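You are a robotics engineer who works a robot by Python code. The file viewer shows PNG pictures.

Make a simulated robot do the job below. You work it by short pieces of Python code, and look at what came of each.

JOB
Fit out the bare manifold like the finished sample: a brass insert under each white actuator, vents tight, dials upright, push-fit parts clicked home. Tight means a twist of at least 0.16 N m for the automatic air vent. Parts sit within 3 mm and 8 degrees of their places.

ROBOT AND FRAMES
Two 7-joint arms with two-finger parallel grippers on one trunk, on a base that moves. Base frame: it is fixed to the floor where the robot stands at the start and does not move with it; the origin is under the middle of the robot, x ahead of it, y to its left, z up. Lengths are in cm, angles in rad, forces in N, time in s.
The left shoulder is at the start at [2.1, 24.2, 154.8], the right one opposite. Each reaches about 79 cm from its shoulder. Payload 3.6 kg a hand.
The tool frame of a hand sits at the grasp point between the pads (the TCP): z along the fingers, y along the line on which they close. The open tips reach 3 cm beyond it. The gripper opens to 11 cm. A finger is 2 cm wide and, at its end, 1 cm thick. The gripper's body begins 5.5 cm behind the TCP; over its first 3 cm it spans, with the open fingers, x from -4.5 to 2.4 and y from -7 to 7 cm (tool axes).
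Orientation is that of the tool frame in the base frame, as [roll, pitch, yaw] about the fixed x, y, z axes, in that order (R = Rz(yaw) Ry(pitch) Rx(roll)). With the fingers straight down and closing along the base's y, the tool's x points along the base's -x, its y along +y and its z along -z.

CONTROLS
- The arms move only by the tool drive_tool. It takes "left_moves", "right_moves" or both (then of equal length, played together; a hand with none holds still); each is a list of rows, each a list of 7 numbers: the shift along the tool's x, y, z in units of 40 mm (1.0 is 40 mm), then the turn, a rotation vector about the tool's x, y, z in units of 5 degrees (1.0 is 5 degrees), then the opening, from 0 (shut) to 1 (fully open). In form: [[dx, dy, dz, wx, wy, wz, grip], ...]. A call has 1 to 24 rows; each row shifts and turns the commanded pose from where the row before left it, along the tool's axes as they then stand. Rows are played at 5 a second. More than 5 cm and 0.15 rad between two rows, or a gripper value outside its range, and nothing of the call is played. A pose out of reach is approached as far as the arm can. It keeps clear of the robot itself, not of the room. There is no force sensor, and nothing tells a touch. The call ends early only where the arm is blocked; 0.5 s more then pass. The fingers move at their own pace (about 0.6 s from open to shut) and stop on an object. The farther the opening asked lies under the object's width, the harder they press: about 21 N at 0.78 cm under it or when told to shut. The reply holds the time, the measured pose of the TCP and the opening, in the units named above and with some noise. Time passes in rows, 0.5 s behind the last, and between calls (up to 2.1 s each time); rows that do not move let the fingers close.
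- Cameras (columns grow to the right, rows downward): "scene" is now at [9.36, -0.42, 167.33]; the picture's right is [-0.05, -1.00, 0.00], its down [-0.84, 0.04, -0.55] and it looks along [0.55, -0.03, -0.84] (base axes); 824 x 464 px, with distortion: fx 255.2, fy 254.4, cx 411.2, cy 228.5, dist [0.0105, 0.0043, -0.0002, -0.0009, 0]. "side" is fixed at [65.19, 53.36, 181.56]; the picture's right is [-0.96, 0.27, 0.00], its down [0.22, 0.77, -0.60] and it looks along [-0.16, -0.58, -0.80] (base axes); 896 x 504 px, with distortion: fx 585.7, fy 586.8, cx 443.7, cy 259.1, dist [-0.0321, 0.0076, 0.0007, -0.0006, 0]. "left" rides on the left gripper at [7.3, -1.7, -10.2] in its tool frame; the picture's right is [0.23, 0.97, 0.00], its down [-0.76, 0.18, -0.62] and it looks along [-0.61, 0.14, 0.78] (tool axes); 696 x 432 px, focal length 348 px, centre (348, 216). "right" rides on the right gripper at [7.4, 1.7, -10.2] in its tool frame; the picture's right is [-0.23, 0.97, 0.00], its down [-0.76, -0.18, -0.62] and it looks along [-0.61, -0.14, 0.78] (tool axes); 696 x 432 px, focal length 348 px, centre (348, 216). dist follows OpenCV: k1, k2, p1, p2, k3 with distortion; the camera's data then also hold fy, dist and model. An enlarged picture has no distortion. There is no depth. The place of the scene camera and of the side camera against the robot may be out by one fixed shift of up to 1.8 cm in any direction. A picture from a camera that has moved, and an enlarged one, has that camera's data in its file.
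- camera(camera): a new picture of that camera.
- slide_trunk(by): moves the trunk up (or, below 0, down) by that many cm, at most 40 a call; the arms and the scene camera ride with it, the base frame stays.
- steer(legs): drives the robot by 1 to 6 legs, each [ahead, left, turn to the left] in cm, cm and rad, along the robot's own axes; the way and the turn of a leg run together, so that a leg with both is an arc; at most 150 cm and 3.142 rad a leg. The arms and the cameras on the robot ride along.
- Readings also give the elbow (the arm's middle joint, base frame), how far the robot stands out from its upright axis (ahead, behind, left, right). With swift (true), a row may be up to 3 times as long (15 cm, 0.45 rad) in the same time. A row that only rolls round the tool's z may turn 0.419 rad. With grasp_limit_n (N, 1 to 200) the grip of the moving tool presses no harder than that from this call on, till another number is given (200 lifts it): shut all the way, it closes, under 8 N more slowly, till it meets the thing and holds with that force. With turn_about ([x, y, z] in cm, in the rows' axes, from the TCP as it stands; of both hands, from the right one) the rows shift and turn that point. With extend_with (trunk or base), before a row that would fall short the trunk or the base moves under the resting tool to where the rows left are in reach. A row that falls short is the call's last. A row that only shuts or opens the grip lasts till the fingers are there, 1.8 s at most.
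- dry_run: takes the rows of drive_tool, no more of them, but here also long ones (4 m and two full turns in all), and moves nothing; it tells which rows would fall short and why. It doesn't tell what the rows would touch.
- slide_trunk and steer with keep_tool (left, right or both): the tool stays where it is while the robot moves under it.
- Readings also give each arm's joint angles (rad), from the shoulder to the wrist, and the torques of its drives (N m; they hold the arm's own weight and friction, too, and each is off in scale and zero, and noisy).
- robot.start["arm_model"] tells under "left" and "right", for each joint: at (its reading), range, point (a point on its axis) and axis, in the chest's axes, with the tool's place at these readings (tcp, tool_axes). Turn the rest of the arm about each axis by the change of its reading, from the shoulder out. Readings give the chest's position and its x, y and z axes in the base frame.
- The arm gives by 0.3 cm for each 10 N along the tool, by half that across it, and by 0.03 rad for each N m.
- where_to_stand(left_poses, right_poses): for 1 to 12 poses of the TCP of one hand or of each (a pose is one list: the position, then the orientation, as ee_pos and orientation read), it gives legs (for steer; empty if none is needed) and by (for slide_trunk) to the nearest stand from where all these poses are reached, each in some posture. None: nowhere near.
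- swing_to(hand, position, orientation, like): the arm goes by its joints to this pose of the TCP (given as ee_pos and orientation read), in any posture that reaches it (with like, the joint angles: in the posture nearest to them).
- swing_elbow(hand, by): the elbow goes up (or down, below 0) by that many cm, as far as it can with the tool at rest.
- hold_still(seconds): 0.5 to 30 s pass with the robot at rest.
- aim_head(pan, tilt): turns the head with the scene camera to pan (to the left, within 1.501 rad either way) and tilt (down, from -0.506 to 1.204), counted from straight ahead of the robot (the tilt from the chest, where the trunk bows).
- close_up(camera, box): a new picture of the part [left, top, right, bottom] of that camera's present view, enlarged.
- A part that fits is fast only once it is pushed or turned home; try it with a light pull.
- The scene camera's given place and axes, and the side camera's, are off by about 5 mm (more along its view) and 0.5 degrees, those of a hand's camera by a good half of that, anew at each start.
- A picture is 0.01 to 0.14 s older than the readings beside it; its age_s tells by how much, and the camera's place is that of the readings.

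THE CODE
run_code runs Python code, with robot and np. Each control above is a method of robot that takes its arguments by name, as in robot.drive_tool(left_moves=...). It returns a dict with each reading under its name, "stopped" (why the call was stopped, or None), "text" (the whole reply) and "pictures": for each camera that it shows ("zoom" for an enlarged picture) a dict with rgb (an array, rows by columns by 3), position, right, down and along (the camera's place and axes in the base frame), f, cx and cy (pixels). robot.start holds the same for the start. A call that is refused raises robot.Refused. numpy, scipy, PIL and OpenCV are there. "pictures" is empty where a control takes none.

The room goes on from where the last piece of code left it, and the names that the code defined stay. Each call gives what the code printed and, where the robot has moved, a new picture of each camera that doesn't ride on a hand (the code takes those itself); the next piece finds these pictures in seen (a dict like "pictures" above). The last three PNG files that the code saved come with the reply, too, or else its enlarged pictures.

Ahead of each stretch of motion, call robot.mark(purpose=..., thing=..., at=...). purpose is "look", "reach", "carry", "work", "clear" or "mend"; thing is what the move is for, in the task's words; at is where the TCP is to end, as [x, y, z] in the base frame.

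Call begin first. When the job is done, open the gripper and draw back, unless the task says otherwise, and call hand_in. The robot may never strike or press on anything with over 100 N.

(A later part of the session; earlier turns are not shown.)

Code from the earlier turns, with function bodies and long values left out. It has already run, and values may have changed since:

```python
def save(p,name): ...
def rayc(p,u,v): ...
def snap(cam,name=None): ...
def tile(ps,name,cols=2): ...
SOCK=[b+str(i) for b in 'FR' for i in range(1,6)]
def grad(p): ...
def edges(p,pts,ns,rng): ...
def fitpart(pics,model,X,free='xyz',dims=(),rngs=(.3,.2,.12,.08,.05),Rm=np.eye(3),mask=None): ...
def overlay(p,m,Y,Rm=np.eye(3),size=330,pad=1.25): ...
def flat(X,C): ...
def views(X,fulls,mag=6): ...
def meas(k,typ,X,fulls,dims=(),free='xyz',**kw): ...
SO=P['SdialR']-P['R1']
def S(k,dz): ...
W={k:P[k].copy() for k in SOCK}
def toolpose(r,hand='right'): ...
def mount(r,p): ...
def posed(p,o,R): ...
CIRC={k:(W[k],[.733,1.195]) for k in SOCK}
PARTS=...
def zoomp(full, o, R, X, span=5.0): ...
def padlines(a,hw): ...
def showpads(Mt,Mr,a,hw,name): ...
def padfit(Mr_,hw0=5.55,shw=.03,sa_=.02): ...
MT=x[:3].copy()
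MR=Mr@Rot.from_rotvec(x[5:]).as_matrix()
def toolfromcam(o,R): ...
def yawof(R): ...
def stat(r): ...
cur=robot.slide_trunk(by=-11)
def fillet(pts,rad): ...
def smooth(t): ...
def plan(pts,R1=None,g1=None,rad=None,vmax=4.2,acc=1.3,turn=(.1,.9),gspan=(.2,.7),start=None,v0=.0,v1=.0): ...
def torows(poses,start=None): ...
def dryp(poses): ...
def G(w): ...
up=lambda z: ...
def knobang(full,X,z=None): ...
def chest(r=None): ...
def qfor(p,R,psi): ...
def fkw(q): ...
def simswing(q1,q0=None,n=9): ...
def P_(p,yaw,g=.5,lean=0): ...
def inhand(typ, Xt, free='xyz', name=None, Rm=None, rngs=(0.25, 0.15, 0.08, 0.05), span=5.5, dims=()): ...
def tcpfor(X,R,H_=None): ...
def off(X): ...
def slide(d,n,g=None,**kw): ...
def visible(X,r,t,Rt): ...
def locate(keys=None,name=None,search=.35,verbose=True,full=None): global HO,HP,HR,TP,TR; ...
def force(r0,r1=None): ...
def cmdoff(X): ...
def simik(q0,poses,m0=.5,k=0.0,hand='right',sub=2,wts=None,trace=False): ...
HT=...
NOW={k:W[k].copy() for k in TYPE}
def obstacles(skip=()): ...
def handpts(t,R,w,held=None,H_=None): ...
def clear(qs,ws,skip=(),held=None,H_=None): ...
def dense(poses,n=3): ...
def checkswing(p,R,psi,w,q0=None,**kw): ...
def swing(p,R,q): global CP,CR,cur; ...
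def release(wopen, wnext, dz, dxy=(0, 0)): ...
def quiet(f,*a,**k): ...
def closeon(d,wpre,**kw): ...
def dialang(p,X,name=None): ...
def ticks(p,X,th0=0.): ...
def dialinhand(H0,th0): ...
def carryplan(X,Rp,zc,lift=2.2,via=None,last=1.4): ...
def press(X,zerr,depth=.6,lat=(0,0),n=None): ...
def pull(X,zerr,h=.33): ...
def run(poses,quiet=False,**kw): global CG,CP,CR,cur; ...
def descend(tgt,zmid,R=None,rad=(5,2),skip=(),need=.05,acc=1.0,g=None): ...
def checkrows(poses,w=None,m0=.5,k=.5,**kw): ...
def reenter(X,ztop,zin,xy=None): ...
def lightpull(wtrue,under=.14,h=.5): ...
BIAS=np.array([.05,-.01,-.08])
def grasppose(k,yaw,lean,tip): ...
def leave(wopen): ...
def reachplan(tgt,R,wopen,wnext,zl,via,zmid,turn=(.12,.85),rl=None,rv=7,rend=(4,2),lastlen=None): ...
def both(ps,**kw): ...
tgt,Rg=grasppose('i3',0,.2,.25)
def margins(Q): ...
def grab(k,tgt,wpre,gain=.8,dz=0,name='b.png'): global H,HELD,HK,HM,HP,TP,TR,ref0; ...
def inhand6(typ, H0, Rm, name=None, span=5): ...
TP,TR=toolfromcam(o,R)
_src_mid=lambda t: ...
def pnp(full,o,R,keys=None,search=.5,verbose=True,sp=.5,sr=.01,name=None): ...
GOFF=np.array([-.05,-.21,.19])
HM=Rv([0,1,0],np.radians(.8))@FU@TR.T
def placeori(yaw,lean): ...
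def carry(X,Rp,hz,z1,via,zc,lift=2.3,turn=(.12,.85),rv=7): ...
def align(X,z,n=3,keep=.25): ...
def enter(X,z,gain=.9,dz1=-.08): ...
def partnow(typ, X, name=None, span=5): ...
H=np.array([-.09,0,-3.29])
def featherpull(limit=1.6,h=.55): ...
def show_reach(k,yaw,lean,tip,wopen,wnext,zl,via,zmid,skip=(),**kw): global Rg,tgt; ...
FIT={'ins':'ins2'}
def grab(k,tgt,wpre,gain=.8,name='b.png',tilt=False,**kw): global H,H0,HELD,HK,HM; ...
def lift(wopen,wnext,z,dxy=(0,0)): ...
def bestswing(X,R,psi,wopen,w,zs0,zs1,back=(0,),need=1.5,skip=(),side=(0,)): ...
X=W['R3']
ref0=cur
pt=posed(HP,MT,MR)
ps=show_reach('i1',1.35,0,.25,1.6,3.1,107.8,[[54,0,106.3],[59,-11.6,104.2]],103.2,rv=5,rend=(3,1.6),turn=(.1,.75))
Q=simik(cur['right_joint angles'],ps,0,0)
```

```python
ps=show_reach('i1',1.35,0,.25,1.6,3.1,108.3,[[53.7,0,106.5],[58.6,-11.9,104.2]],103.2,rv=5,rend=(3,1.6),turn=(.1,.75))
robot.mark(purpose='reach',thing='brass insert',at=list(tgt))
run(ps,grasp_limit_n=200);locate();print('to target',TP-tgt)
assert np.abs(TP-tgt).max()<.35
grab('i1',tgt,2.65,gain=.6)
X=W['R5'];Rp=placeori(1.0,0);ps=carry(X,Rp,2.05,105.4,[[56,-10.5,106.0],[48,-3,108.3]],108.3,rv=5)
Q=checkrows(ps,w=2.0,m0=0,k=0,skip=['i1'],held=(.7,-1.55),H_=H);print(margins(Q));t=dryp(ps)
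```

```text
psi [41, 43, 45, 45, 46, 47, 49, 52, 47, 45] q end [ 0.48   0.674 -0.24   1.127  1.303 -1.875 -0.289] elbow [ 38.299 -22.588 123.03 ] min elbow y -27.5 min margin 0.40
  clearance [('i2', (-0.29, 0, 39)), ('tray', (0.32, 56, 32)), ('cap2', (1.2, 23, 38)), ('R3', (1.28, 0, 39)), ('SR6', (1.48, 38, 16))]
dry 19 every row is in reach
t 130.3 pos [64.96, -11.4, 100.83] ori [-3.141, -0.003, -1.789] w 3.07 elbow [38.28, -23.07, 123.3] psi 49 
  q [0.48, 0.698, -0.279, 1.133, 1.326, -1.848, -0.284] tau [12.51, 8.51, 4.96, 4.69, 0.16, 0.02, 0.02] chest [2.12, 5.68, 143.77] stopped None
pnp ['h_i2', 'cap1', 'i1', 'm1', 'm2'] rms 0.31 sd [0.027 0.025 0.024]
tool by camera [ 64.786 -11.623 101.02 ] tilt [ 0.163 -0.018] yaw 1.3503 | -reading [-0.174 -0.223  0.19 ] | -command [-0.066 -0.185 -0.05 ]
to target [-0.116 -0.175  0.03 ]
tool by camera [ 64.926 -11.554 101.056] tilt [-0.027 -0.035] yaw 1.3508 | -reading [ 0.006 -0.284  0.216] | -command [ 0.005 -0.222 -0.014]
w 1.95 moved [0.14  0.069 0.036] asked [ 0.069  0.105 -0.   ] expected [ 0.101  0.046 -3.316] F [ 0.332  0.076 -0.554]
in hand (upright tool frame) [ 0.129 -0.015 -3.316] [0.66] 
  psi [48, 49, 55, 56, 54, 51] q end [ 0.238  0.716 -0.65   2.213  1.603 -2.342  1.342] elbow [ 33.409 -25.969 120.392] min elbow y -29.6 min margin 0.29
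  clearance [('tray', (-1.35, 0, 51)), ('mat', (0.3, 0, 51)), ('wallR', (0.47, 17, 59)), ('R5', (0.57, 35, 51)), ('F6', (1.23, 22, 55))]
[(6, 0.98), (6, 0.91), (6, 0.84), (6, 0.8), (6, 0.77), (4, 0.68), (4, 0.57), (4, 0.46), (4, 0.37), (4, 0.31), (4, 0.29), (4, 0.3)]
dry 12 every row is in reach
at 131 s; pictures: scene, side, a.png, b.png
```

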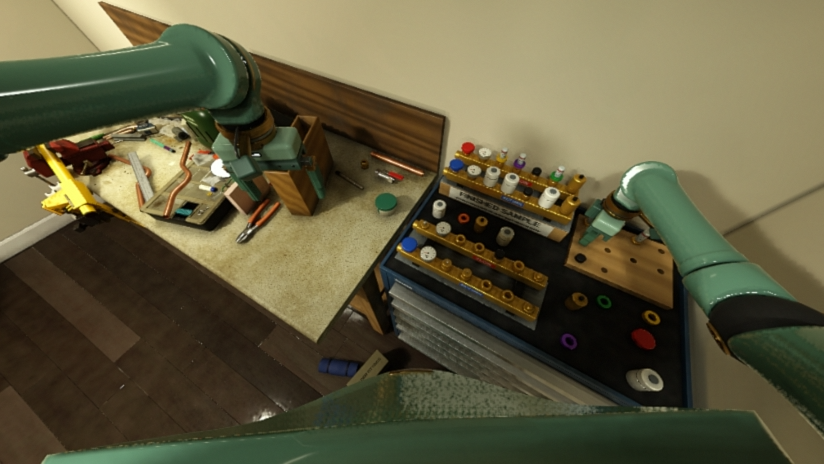

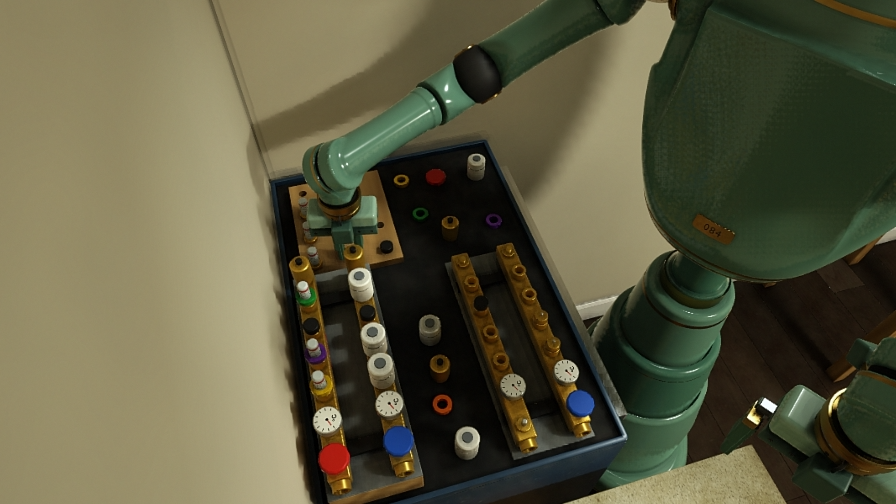

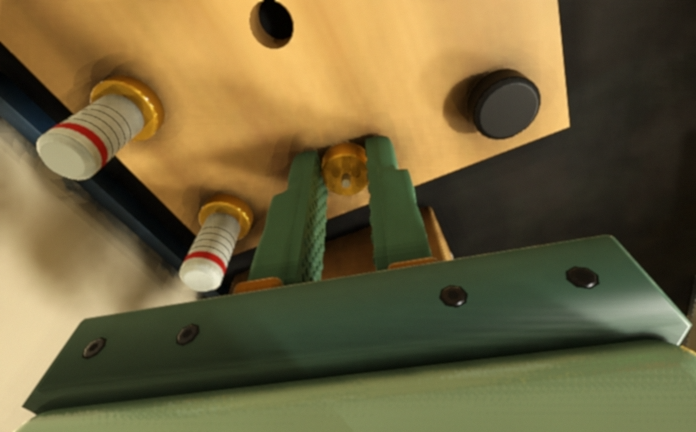

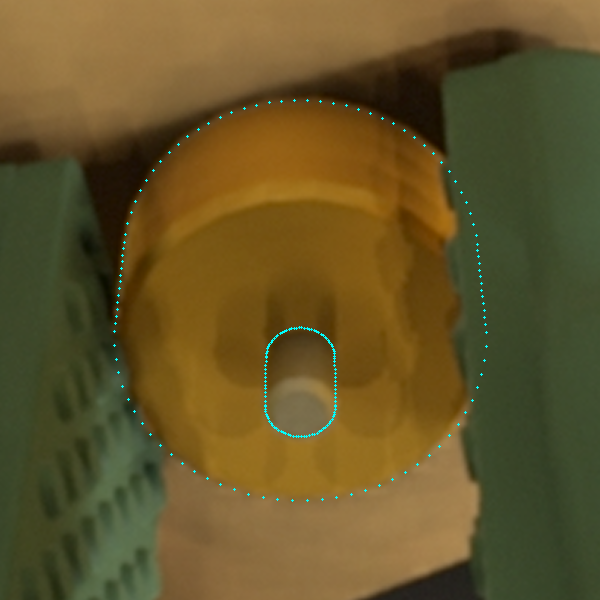

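```python
for via in ([[58,-10.5,105.3],[54.5,1,106.2],[47,3.5,108.3]],[[58.5,-9.5,105.6],[54,2,106.6]],[[57.5,-8.5,106.0],[51,3,108]]):
    ps=carry(X,Rp,2.05,105.4,via,108.3,rv=6)
    Q=checkrows(ps,w=2.0,m0=0,k=0,skip=['i1'],held=(.7,-1.55),H_=H);print(len(ps))
```

```text
psi [48, 49, 53, 49, 47, 50, 50] q end [ 0.23   0.708 -0.639  2.213  1.605 -2.355  1.343] elbow [ 33.185 -25.889 120.194] min elbow y -27.3 min margin 0.29
  clearance [('tray', (-1.37, 0, 51)), ('mat', (0.28, 0, 51)), ('R5', (0.57, 41, 51)), ('SR6', (0.72, 19, 16)), ('F5', (1.23, 28, 55))]
14
  psi [48, 49, 51, 47, 49, 50, 49] q end [ 0.227  0.704 -0.634  2.213  1.606 -2.361  1.343] elbow [ 33.098 -25.857 120.118] min elbow y -26.4 min margin 0.30
  clearance [('tray', (-1.35, 0, 51)), ('mat', (0.3, 0, 51)), ('R5', (0.57, 38, 51)), ('SR6', (0.6, 17, 16)), ('F5', (0.72, 25, 55))]
13
  psi [48, 49, 52, 49, 49, 51, 50] q end [ 0.236  0.713 -0.647  2.213  1.603 -2.346  1.342] elbow [ 33.334 -25.943 120.326] min elbow y -26.7 min margin 0.29
  clearance [('tray', (-1.36, 0, 51)), ('mat', (0.29, 0, 51)), ('R5', (0.57, 38, 51)), ('SR6', (1.09, 12, 22)), ('F5', (1.4, 25, 55))]
13
at 131 s; pictures: none, as the robot has not moved
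```

```python
t=dryp(ps);assert 'every row' in t
robot.mark(purpose='carry',thing='brass insert',at=list(tcpfor(X,Rp)))
run(ps);CIRC.pop('R5');locate();ref0=cur;print('off',off(X));Hn=inhand('ins2',H,'xy',Rm=HM)
e=align(X,1.68);ref0=cur
assert np.hypot(*e[:2])<.13
e,zerr=enter(X,-.08);z_a=partnow('ins2',X,'b.png');save(HP,'a.png')
```

```text
dry 13 every row is in reach
t 134.0 pos [38.02, 2.12, 106.85] ori [3.14, -0.001, -2.138] w 1.95 elbow [33.61, -26.12, 120.4] psi 51 
  q [0.236, 0.723, -0.66, 2.215, 1.59, -2.323, 1.33] tau [7.59, 4.81, 5.2, 5.0, 0.12, 0.14, -0.02] chest [2.12, 5.69, 143.78] stopped None
pnp ['F5'] rms 0.07 sd [0.074 0.046 0.078]
tool by camera [ 38.067   1.944 106.978] tilt [-0.076 -0.044] yaw 1.0024 | -reading [ 0.047 -0.176  0.128] | -command [-0.046 -0.063 -0.163]
off [-0.099 -0.054  1.967]
in hand (upright tool frame) [ 0.152 -0.011 -3.316] [0.52] 
NO FEATURES
tool by camera [ 38.131   1.988 106.675] tilt [0.007 0.042] yaw 1.0054 | -reading [ 0.101 -0.212  0.255] | -command [-0.01  -0.033 -0.117]
ALIGN from [-0.099 -0.054  1.967] to [-0.031 -0.004  1.664] cmd [-0.023  0.024  1.781] F [ 0.04   0.887 -0.48 ]
NO FEATURES
tool by camera [ 38.255   2.075 105.126] tilt [0.042 0.018] yaw 1.0038 | -reading [ 0.125 -0.235  0.266] | -command [0.087 0.051 0.078]
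ENTER from [-0.031 -0.004  1.664] to [0.096 0.081 0.115] cmd [0.004 0.028 0.037] F [-0.109  0.428 -4.065]
PART above seat 0.340 [0.56]
at 136 s; pictures: scene, side, b.png, a.png
```

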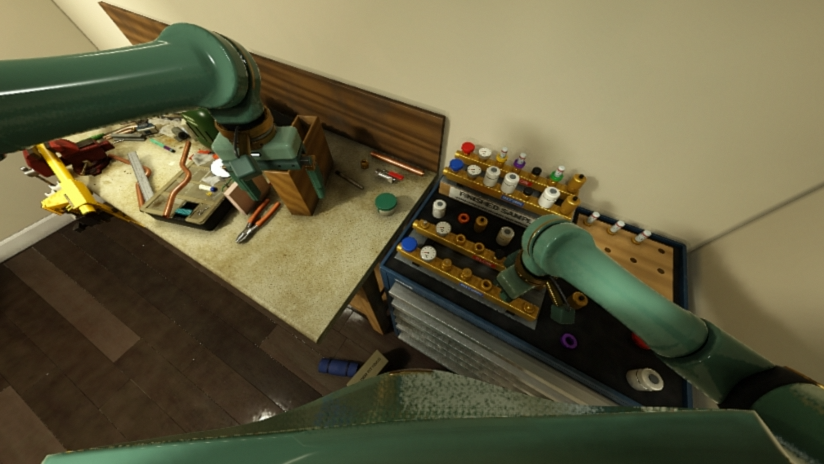

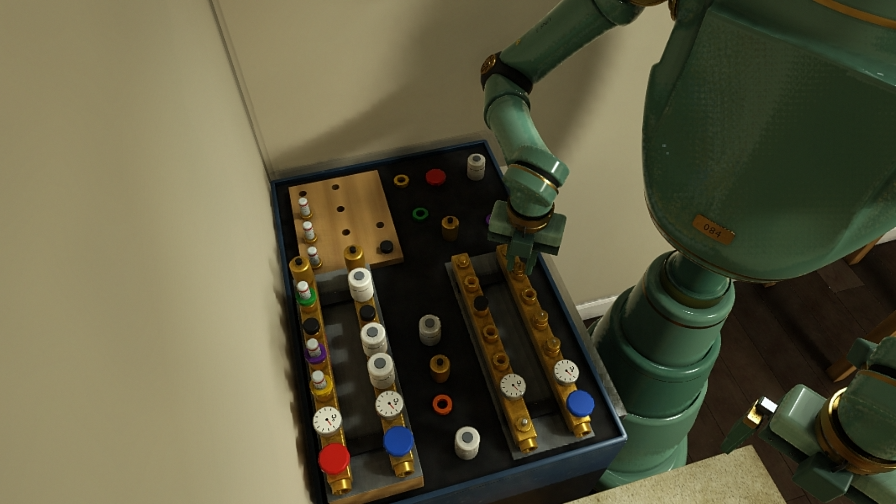

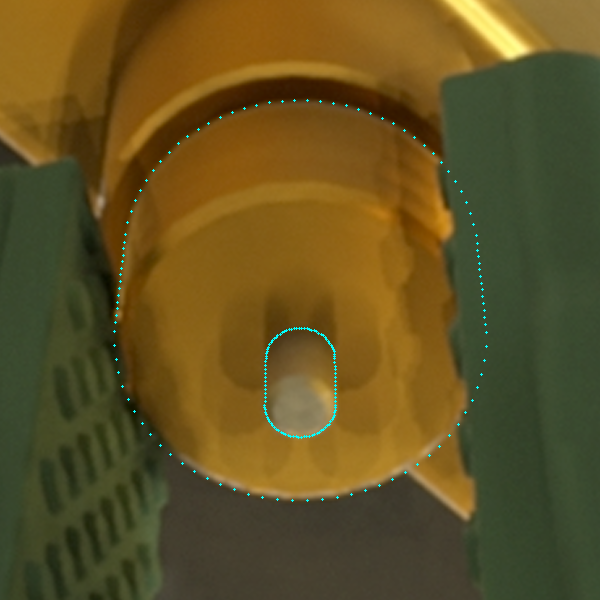

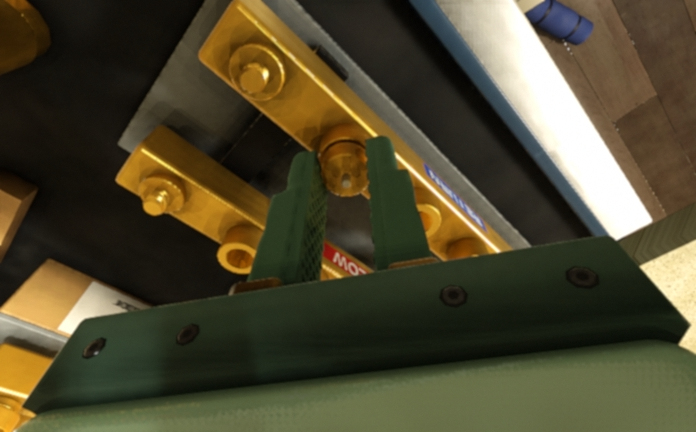

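```python
import inspect
print({k:v for k,v in cur.items() if k not in('pictures','text')})
s=snap('side','a.png');sc=snap('scene','b.png');h=snap('right','c.png')
```

```text
{'stopped': None, 'time_s': 136.2, 'left_ee_pos': [27.76, 47.39, 122.81], 'left_orientation': [-3.141, 0.0, -2.578], 'left_grip_width': 11.01, 'left_joint angles': [1.581, 0.791, -1.625, 1.794, 2.135, -1.834, 1.585], 'left_joint torques': [15.52, 0.59, 10.79, -0.16, 0.04, -0.04, 0.04], 'left_elbow': [0.59, 56.84, 143.66], 'right_ee_pos': [38.13, 2.31, 104.86], 'right_orientation': [3.142, 0.0, -2.138], 'right_grip_width': 1.95, 'right_joint angles': [0.187, 0.684, -0.632, 2.166, 1.497, -2.279, 1.243], 'right_joint torques': [6.74, 4.02, 4.09, 4.29, 0.15, 0.26, 0.01], 'right_elbow': [32.07, -25.75, 119.24], "right joints allow a turn about the tool's z of": [1.745, -4.189], 'trunk travel left (down, up)': [-55.1, 21.2], 'robot x, y, heading': [1.6, 4.83, 0.564], 'stands out': [49.9, 32.1, 50.9, 50.1], 'chest position': [2.07, 5.66, 143.71], 'chest axes': [[0.8451, 0.5344, -0.0145], [-0.5344, 0.8452, 0.0], [0.0123, 0.0078, 0.9999]], 'head pan, tilt': [-0.052, 0.993]}
at 136 s; pictures: a.png, b.png, c.png
```

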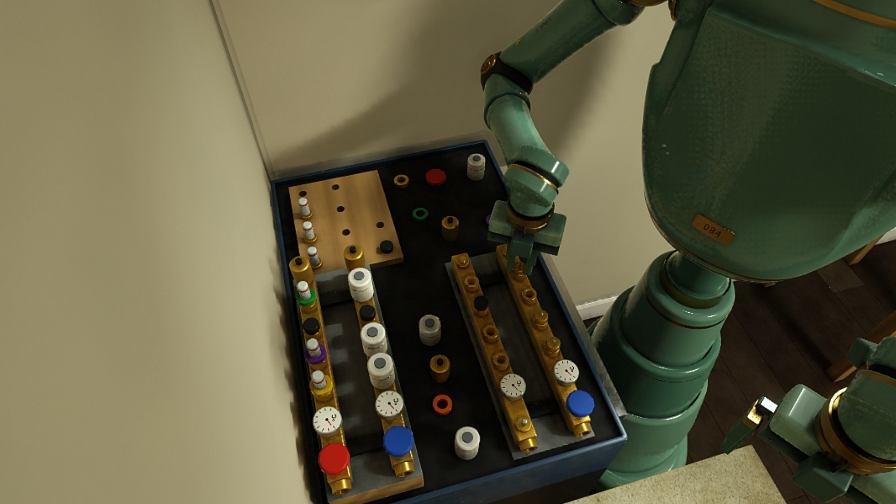

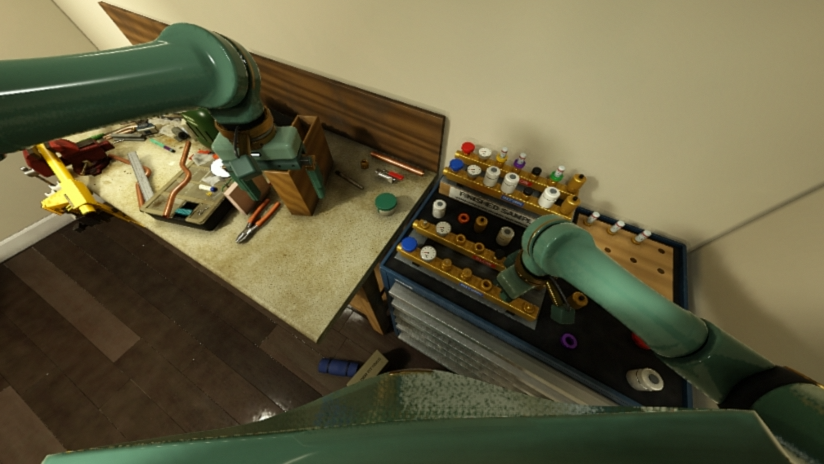

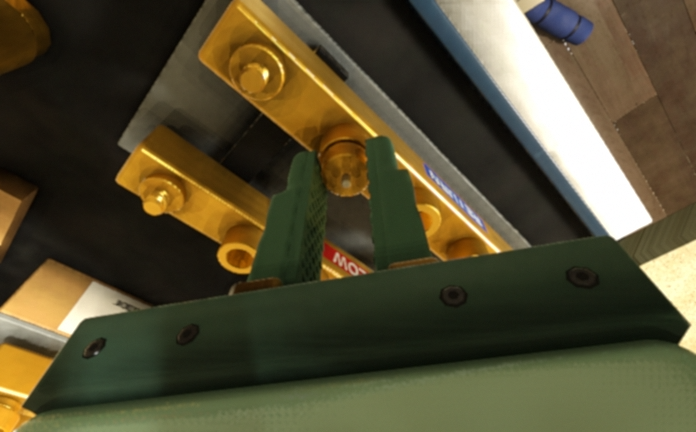

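```python
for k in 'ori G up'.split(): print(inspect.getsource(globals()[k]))
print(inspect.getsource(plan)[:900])
print(HT,SOCK,SO,FIT,BIAS,GOFF)
PARTS['F6']=(W['F6'],'stud');PARTS['R6']=(W['R6'],'stud')
obs=locate(name='a.png')
partnow('ins2',W['R5'],'b.png')
```

```text
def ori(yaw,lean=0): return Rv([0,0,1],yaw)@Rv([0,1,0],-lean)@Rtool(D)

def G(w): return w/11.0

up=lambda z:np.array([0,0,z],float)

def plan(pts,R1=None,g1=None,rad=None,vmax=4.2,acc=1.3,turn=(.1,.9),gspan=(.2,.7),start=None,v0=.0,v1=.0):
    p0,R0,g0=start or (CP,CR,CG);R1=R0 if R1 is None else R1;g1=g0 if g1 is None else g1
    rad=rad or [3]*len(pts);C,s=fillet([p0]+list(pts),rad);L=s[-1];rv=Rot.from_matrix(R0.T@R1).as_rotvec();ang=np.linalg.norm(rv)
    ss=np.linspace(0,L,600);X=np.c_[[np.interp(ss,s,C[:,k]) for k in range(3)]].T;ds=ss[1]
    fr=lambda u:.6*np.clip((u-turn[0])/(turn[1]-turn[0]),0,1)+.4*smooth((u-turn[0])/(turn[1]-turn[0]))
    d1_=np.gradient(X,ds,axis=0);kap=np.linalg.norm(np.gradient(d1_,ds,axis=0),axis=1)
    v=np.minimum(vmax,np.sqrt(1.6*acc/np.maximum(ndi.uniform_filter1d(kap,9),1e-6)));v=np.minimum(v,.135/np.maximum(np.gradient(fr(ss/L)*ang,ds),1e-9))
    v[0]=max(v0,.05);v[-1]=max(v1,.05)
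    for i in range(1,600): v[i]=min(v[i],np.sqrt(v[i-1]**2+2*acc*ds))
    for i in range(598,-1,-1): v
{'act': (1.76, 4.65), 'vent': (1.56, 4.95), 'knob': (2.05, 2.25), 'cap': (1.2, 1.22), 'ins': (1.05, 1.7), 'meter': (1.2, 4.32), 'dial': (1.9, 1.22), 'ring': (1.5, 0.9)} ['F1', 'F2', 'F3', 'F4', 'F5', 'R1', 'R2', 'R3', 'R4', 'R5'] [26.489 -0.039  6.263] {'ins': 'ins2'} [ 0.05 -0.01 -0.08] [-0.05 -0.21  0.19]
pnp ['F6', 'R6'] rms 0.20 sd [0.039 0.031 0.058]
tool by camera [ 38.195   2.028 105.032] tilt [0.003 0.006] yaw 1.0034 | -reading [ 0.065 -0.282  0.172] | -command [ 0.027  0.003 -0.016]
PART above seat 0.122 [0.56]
at 136 s; pictures: a.png, b.png
```

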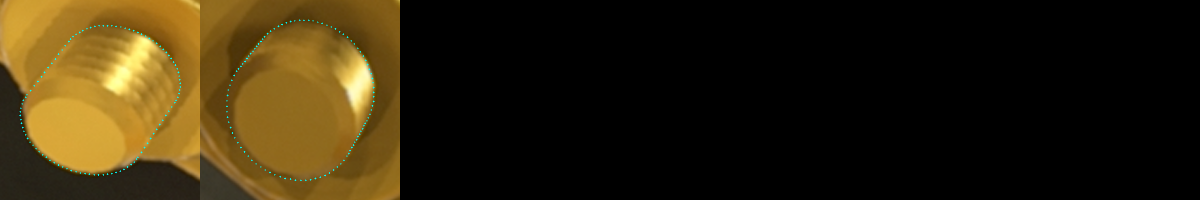

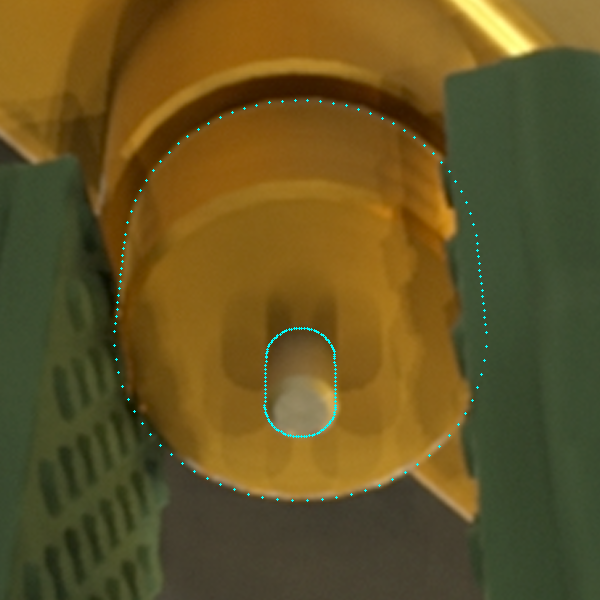

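```python
NOW['i1']=W['R5'].copy();HELD=None
for yaw in(1.0,.6,.3,0):
    print('yaw',yaw);ps=show_reach('cap1',yaw,0,.25,2.9,3.7,108.5,[],103.5,skip=['i1'])
```

```text
yaw 1.0
  psi [48, 50, 54, 56, 55, 53] q end [ 0.232  0.757 -0.217  1.486  1.398 -1.92   0.282] elbow [ 34.356 -27.51  121.953] min elbow y -29.4 min margin 0.30
  clearance [('tray', (0.32, 35, 31)), ('R5', (0.41, 2, 15)), ('wallR', (0.68, 23, 51)), ('F6', (0.96, 20, 25)), ('barR', (1.75, 2, 0))]
dry 12 every row is in reach
yaw 0.6
  psi [48, 50, 54, 56, 55, 53] q end [ 0.233  0.76  -0.221  1.486  1.399 -1.918  0.683] elbow [ 34.388 -27.554 122.007] min elbow y -29.5 min margin 0.30
  clearance [('tray', (0.32, 35, 8)), ('R5', (0.41, 2, 15)), ('wallR', (0.62, 23, 51)), ('F6', (0.96, 20, 38)), ('barR', (1.75, 2, 0))]
dry 12 every row is in reach
yaw 0.3
  psi [48, 51, 54, 56, 56, 54] q end [ 0.234  0.761 -0.223  1.486  1.4   -1.916  0.984] elbow [ 34.411 -27.583 122.043] min elbow y -29.5 min margin 0.30
  clearance [('tray', (0.32, 35, 8)), ('R5', (0.41, 2, 15)), ('wallR', (0.55, 23, 51)), ('F6', (0.92, 21, 32)), ('barR', (1.75, 2, 0))]
dry 12 every row is in reach
yaw 0
  psi [48, 50, 54, 56, 57, 56, 54] q end [ 0.234  0.764 -0.226  1.486  1.402 -1.913  1.284] elbow [ 34.438 -27.618 122.087] min elbow y -29.6 min margin 0.30
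  clearance [('tray', (0.32, 41, 8)), ('R5', (0.41, 2, 15)), ('wallR', (0.5, 26, 51)), ('F6', (0.88, 24, 32)), ('barR', (1.75, 2, 0))]
dry 14 every row is in reach
at 136 s; pictures: scene, side
```

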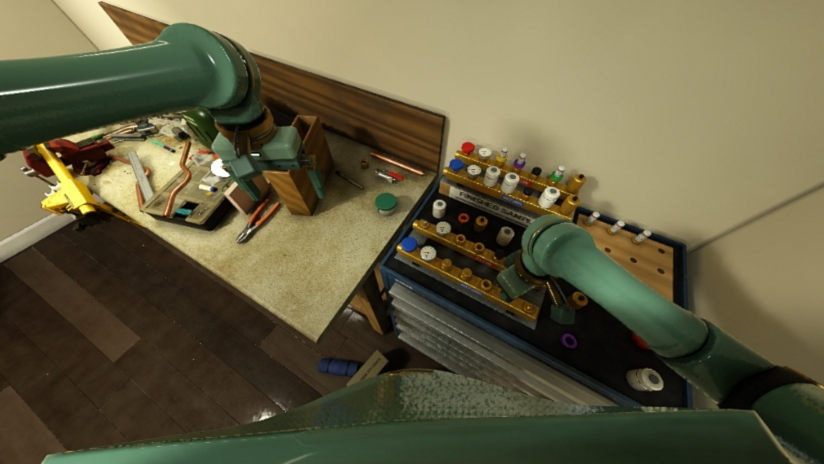

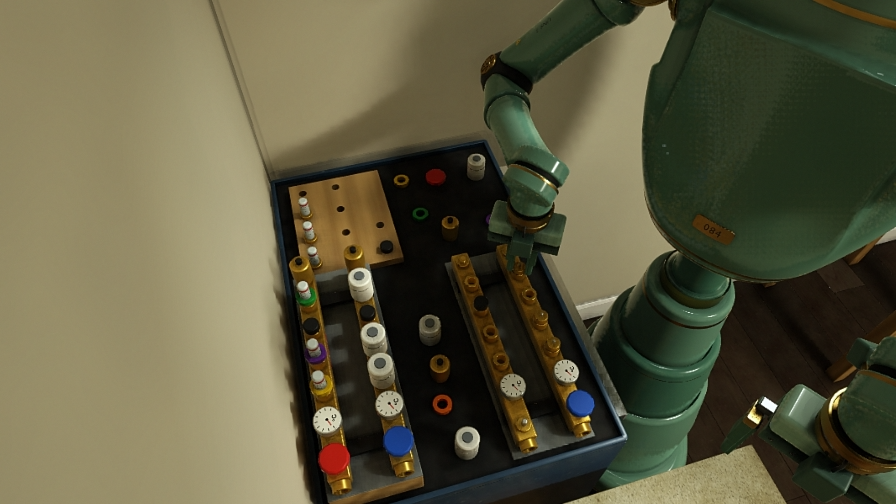

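```python
for via in([[52,1,108.5]],[[55,-1,108]]):
    print('via',via);ps=show_reach('cap1',.3,0,.25,2.9,3.7,108.5,via,104.5,skip=['i1'])
for psi in(35,40,45):
    b=bestswing(tgt,Rg,psi,2.9,3.7,[107.5,108.5,110],[104,105.5,107,108.5,110],need=1.2,skip=['cap1','i1'])
    if b: 
        s=qfor(b[2],Rg,psi);print(s, qfor(tgt,Rg,psi))
```

```text
via [[52, 1, 108.5]]
  psi [48, 50, 52, 51, 53, 54, 53] q end [ 0.232  0.757 -0.217  1.486  1.398 -1.92   0.983] elbow [ 34.355 -27.511 121.952] min elbow y -28.2 min margin 0.31
  clearance [('tray', (0.32, 38, 8)), ('R5', (0.41, 2, 15)), ('barR', (1.75, 2, 0)), ('wallR', (1.9, 32, 51)), ('mat', (1.97, 38, 8))]
dry 13 every row is in reach
via [[55, -1, 108]]
  psi [48, 50, 53, 51, 52, 54, 53] q end [ 0.233  0.758 -0.219  1.486  1.399 -1.919  0.983] elbow [ 34.372 -27.533 121.98 ] min elbow y -28.2 min margin 0.31
  clearance [('tray', (0.32, 38, 8)), ('R5', (0.41, 2, 15)), ('barR', (1.75, 2, 0)), ('wallR', (1.9, 32, 51)), ('mat', (1.97, 38, 8))]
dry 13 every row is in reach
best (np.float64(211.5), 107.5, array([ 58.403, -11.425, 104.   ]), 2.06)
(array([ 0.221,  0.574,  0.057,  1.558,  1.373, -2.256,  1.02 ]), np.float64(0.6064644863622948), array([ 32.638, -23.991, 118.943])) (array([ 0.211,  0.549,  0.04 ,  1.482,  1.261, -2.118,  0.91 ]), np.float64(0.7439807308974364), array([ 32.134, -23.498, 118.435]))
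best (np.float64(211.5), 107.5, array([ 58.403, -11.425, 104.   ]), 1.64)
(array([ 0.219,  0.633, -0.007,  1.558,  1.407, -2.197,  1.037]), np.float64(0.6652489744075112), array([ 33.17 , -25.266, 119.853])) (array([ 0.211,  0.606, -0.026,  1.482,  1.302, -2.068,  0.933]), np.float64(0.7941328629393087), array([ 32.688, -24.708, 119.276]))
best (np.float64(211.5), 107.5, array([ 58.403, -11.425, 104.   ]), 1.26)
(array([ 0.222,  0.692, -0.073,  1.558,  1.438, -2.135,  1.05 ]), np.float64(0.7275931558519289), array([ 33.745, -26.444, 120.861])) (array([ 0.215,  0.663, -0.095,  1.482,  1.339, -2.014,  0.953]), np.float64(0.8481518643249157), array([ 33.288, -25.827, 120.209]))
at 136 s; pictures: scene, side
```

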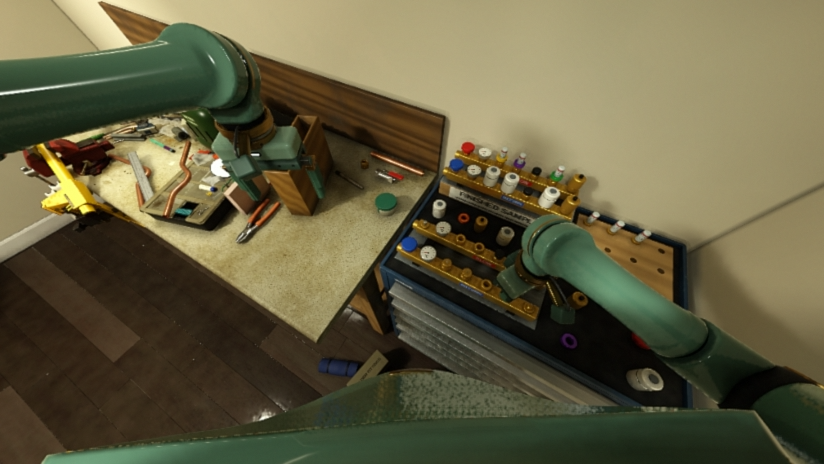

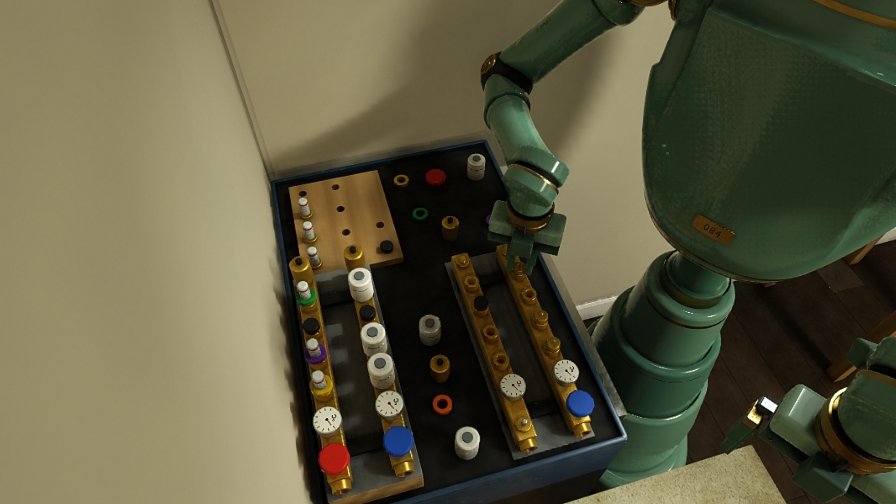

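```python
ps=show_reach('cap1',.3,0,.25,2.9,3.7,108.7,[[53,0.5,108.7]],104.5,skip=['i1'])
robot.mark(purpose='reach',thing='black cap',at=[float(a) for a in tgt])
run(ps,grasp_limit_n=200)
PARTS['insR5']=(W['R5']+up(.05),'ins2')
locate(full='a.png');print('err',TP-tgt)
sd=snap('side');ovs=[]
for k in('R2','R3','R5'): meas(k,'ins2',W[k]+up(.05),[sd],free='z',rngs=(.15,.1,.06))
tile(ovs,'b.png',3)
```

```text
psi [48, 50, 52, 51, 52, 54, 53] q end [ 0.232  0.756 -0.216  1.486  1.397 -1.921  0.982] elbow [ 34.348 -27.502 121.942] min elbow y -28.2 min margin 0.30
  clearance [('tray', (0.32, 38, 8)), ('R5', (0.41, 2, 15)), ('barR', (1.75, 2, 0)), ('wallR', (1.92, 32, 51)), ('mat', (1.97, 38, 8))]
dry 13 every row is in reach
t 139.4 pos [58.29, -11.43, 100.8] ori [-3.14, -0.001, -2.839] w 3.69 elbow [34.44, -27.5, 122.08] psi 55 
  q [0.223, 0.777, -0.23, 1.492, 1.408, -1.901, 0.981] tau [9.21, 9.38, 5.88, 4.58, 0.12, 0.14, 0.01] chest [2.12, 5.69, 143.76] stopped None
pnp ['h_dial1', 'h_cap2', 'cap1'] rms 0.26 sd [0.032 0.029 0.042]
tool by camera [ 58.224 -11.665 101.061] tilt [-0.055 -0.076] yaw 0.3010 | -reading [-0.066 -0.235  0.261] | -command [-0.13  -0.249 -0.009]
err [-0.18  -0.239  0.071]
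R2 [ 38.268  17.097 101.786] [[1.04, 0.0, 1.1, 0.1], [0.19, 1.1, 1.66, 0.04]] [0.82]
R3 [ 38.259  12.096 101.8  ] [[1.04, 0.0, 1.1, 0.1], [0.19, 1.1, 1.66, 0.04]] [0.88]
R5 [ 38.244   2.095 101.703] [[1.04, 0.0, 1.1, 0.1], [0.19, 1.1, 1.66, 0.04]] [0.74]
at 139 s; pictures: scene, side, a.png, b.png
```

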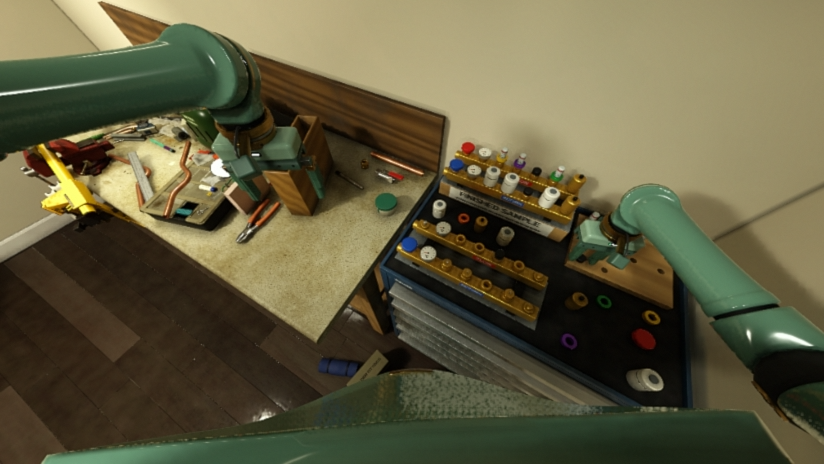

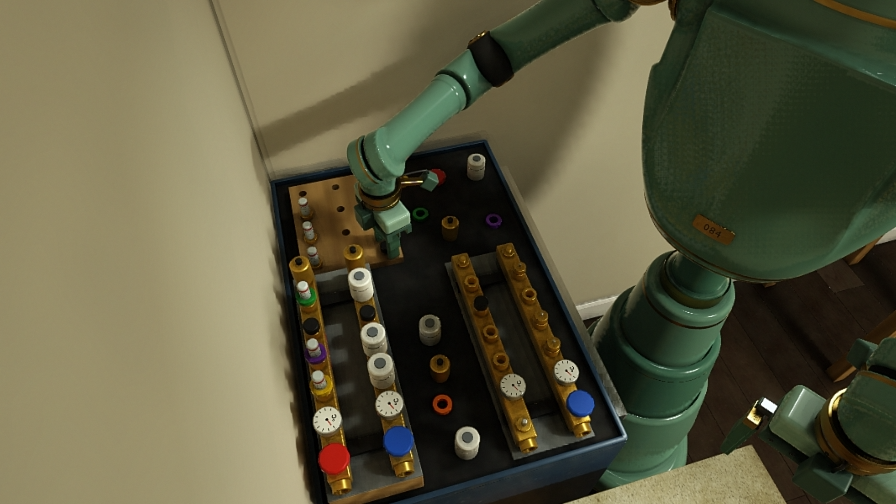

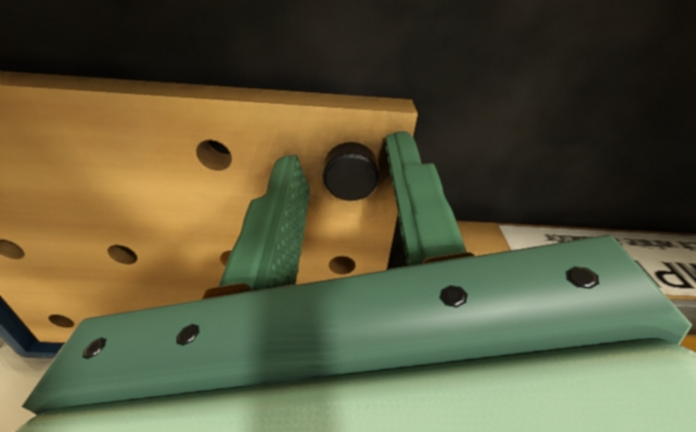

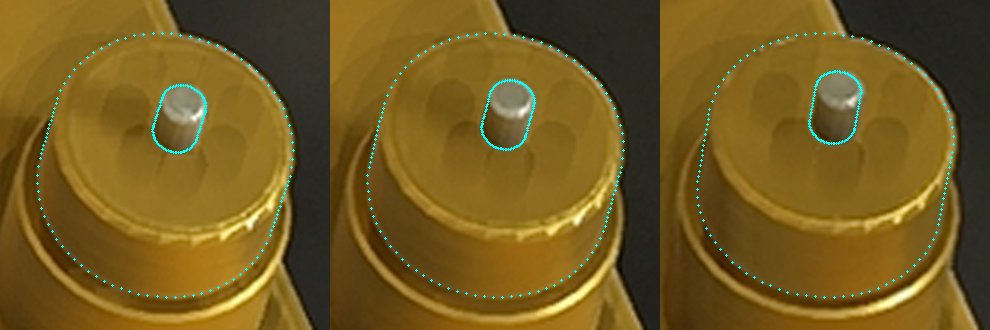

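```python
grab('cap1',tgt,3.3)
X=W['R4'];Rp=placeori(.3,0)
ps=carry(X,Rp,2.05,109.3,[[53,1.5,109.3]],109.0)
checkrows(ps,w=2.3,m0=0,k=0,skip=['cap1'],held=(.7,-1.5),H_=H);dryp(ps)
print(np.array([p[0] for p in ps]))
```

```text
tool by camera [ 58.306 -11.399 100.986] tilt [ 0.141 -0.013] yaw 0.3019 | -reading [-0.044 -0.239  0.176] | -command [-0.191 -0.175 -0.028]
w 2.26 moved [ 0.082  0.266 -0.075] asked [ 0.144  0.192 -0.057] expected [ 0.078 -0.051 -3.246] F [-0.645  0.285 -1.375]
in hand (upright tool frame) [ 0.165 -0.017 -3.246] [0.52] 
  psi [54, 56, 55, 52, 51, 50, 47] q end [ 0.396  0.601 -0.791  2.103  1.617 -2.379  2.135] elbow [ 35.199 -21.036 119.747] min elbow y -28.9 min margin 0.40
  clearance [('tray', (-1.29, 0, 51)), ('mat', (0.36, 0, 51)), ('R4', (0.62, 38, 51)), ('wallR', (1.18, 8, 59)), ('i2', (1.76, 38, 25))]
dry 13 every row is in reach
[[ 58.497 -11.224 101.672]
 [ 58.496 -11.221 103.549]
 [ 58.331 -10.839 106.556]
 [ 57.741  -9.475 108.725]
 [ 56.716  -7.1   109.3  ]
 [ 55.17   -3.647 109.299]
 [ 52.861  -0.312 109.278]
 [ 49.761   2.303 109.231]
 [ 46.107   4.068 109.162]
 [ 42.353   5.467 109.084]
 [ 39.497   6.531 108.712]
 [ 38.091   7.055 107.72 ]
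 [ 38.027   7.079 107.071]]
at 140 s; pictures: scene, side, a.png, b.png
```

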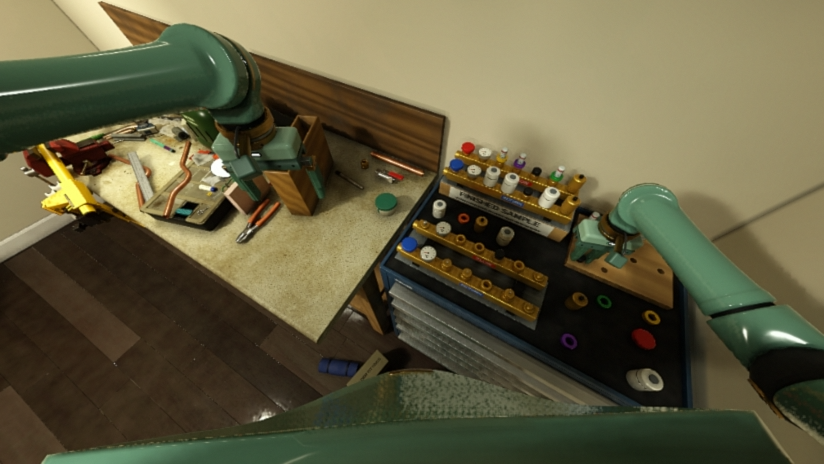

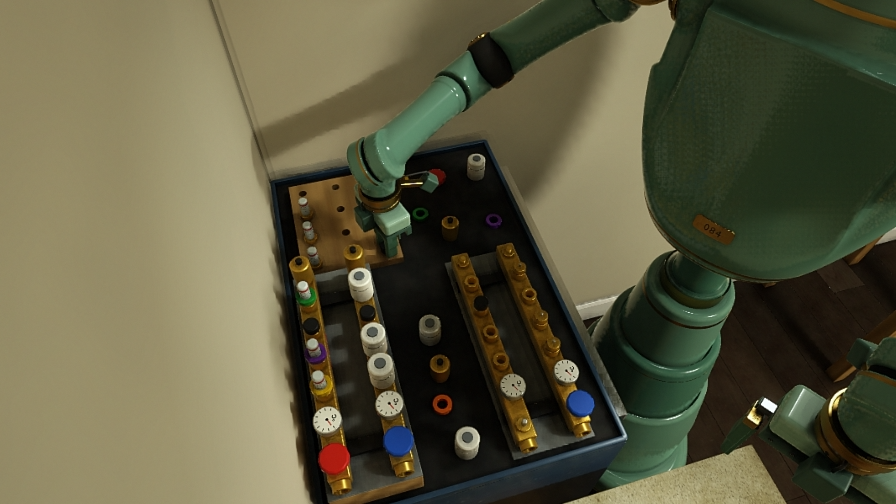

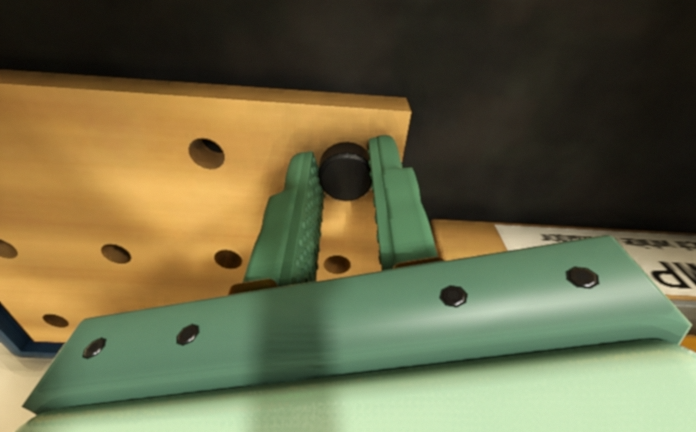

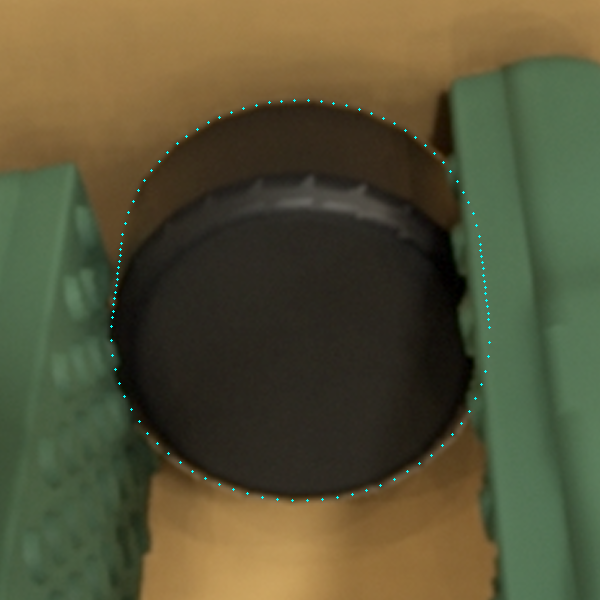

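```python
ps=carry(X,Rp,2.05,104.8,[[54.5,-1.5,109.2]],109.0,rv=6)
Q=checkrows(ps,w=2.3,m0=0,k=0,skip=['cap1'],held=(.7,-1.5),H_=H);dryp(ps)
print(np.array([p[0] for p in ps]))
assert min(fkw(q)[2][1] for q in Q)>-28.4
robot.mark(purpose='carry',thing='black cap',at=[float(a) for a in tcpfor(X,Rp)])
run(ps);CIRC.pop('R4');locate(full='a.png');ref0=cur;print(off(X))
```

```text
psi [54, 55, 52, 52, 51, 47] q end [ 0.387  0.594 -0.78   2.103  1.619 -2.392  2.136] elbow [ 34.982 -20.972 119.563] min elbow y -28.2 min margin 0.40
  clearance [('tray', (-1.29, 0, 51)), ('mat', (0.36, 0, 51)), ('R4', (0.62, 35, 51)), ('i2', (1.76, 35, 25)), ('i1', (1.77, 35, 8))]
dry 12 every row is in reach
[[ 58.497 -11.224 101.672]
 [ 58.494 -11.217 103.434]
 [ 58.03  -10.087 105.048]
 [ 56.92   -7.387 106.536]
 [ 55.248  -3.998 107.982]
 [ 52.629  -1.039 108.878]
 [ 49.272   1.221 109.136]
 [ 45.665   3.101 109.093]
 [ 42.113   4.951 109.047]
 [ 39.417   6.355 108.699]
 [ 38.088   7.047 107.72 ]
 [ 38.027   7.079 107.071]]
t 143.1 pos [38.01, 7.05, 106.73] ori [-3.138, 0.005, -2.841] w 2.2 elbow [34.8, -20.79, 119.12] psi 47 
  q [0.375, 0.595, -0.777, 2.108, 1.607, -2.391, 2.133] tau [9.2, 2.02, 5.05, 4.71, 0.22, 0.13, -0.02] chest [2.06, 5.71, 143.82] stopped None
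pnp ['dR1', 'h_dial1', 'h_cap2', 'ventB', 'insR2', 'insR3', 'F6', 'R6', 'insR5'] rms 0.69 sd [0.018 0.024 0.017]
tool by camera [ 37.935   6.926 106.923] tilt [ 0.387 -0.146] yaw 0.2985 | -reading [-0.075 -0.124  0.193] | -command [-0.091 -0.152 -0.147]
[-0.127 -0.15   1.983]
at 143 s; pictures: scene, side, a.png
```

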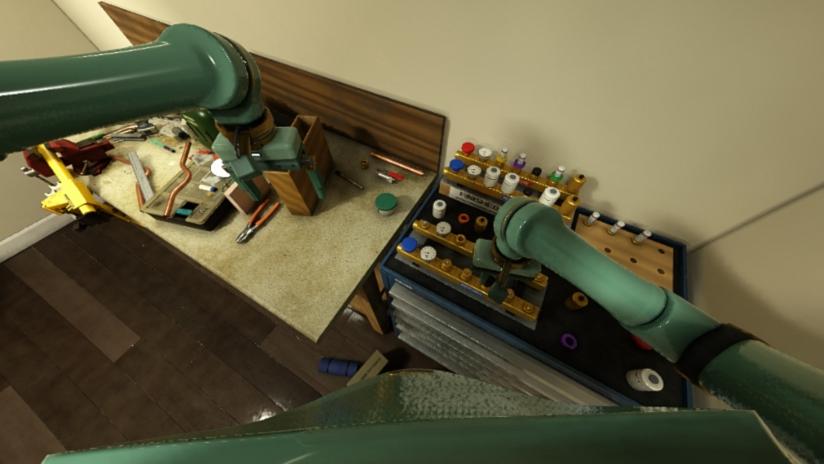

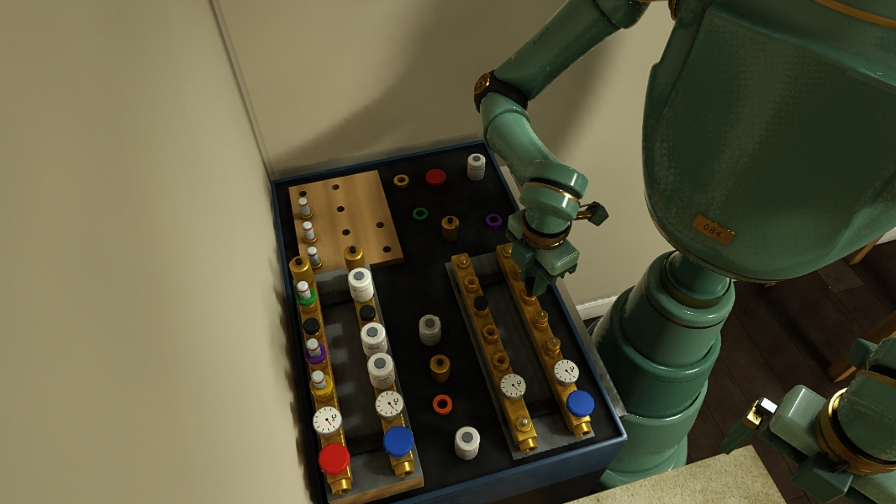

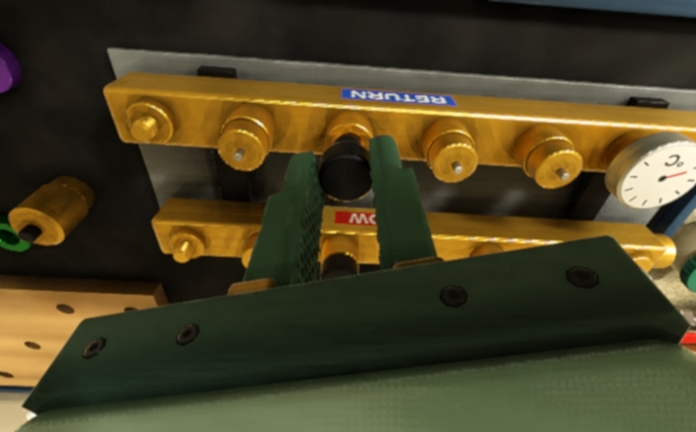

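```python
H=inhand('cap',H,'xy',Rm=HM)
align(X,1.68)
e,zerr=enter(X,.8)
```

```text
in hand (upright tool frame) [ 0.135  0.001 -3.246] [0.43] 
tool by camera [ 38.08    7.129 106.677] tilt [ 0.343 -0.113] yaw 0.2984 | -reading [ 0.01  -0.121  0.177] | -command [-0.002  0.016 -0.04 ]
ALIGN from [-0.161 -0.142  1.983] to [-0.02   0.063  1.736] cmd [-0.029  0.053  1.776] F [ 0.104 -0.697 -0.412]
tool by camera [ 38.046   7.045 105.766] tilt [ 0.423 -0.111] yaw 0.2979 | -reading [-0.144 -0.135  0.296] | -command [-0.053 -0.012 -0.015]
ENTER from [-0.02   0.063  1.736] to [-0.048 -0.021  0.826] cmd [-0.011 -0.003  0.84 ] F [-0.688 -0.535  0.303]
at 145 s; pictures: scene, side, 1181_zoom.png, 1182_zoom.png, 1183_zoom.png
```

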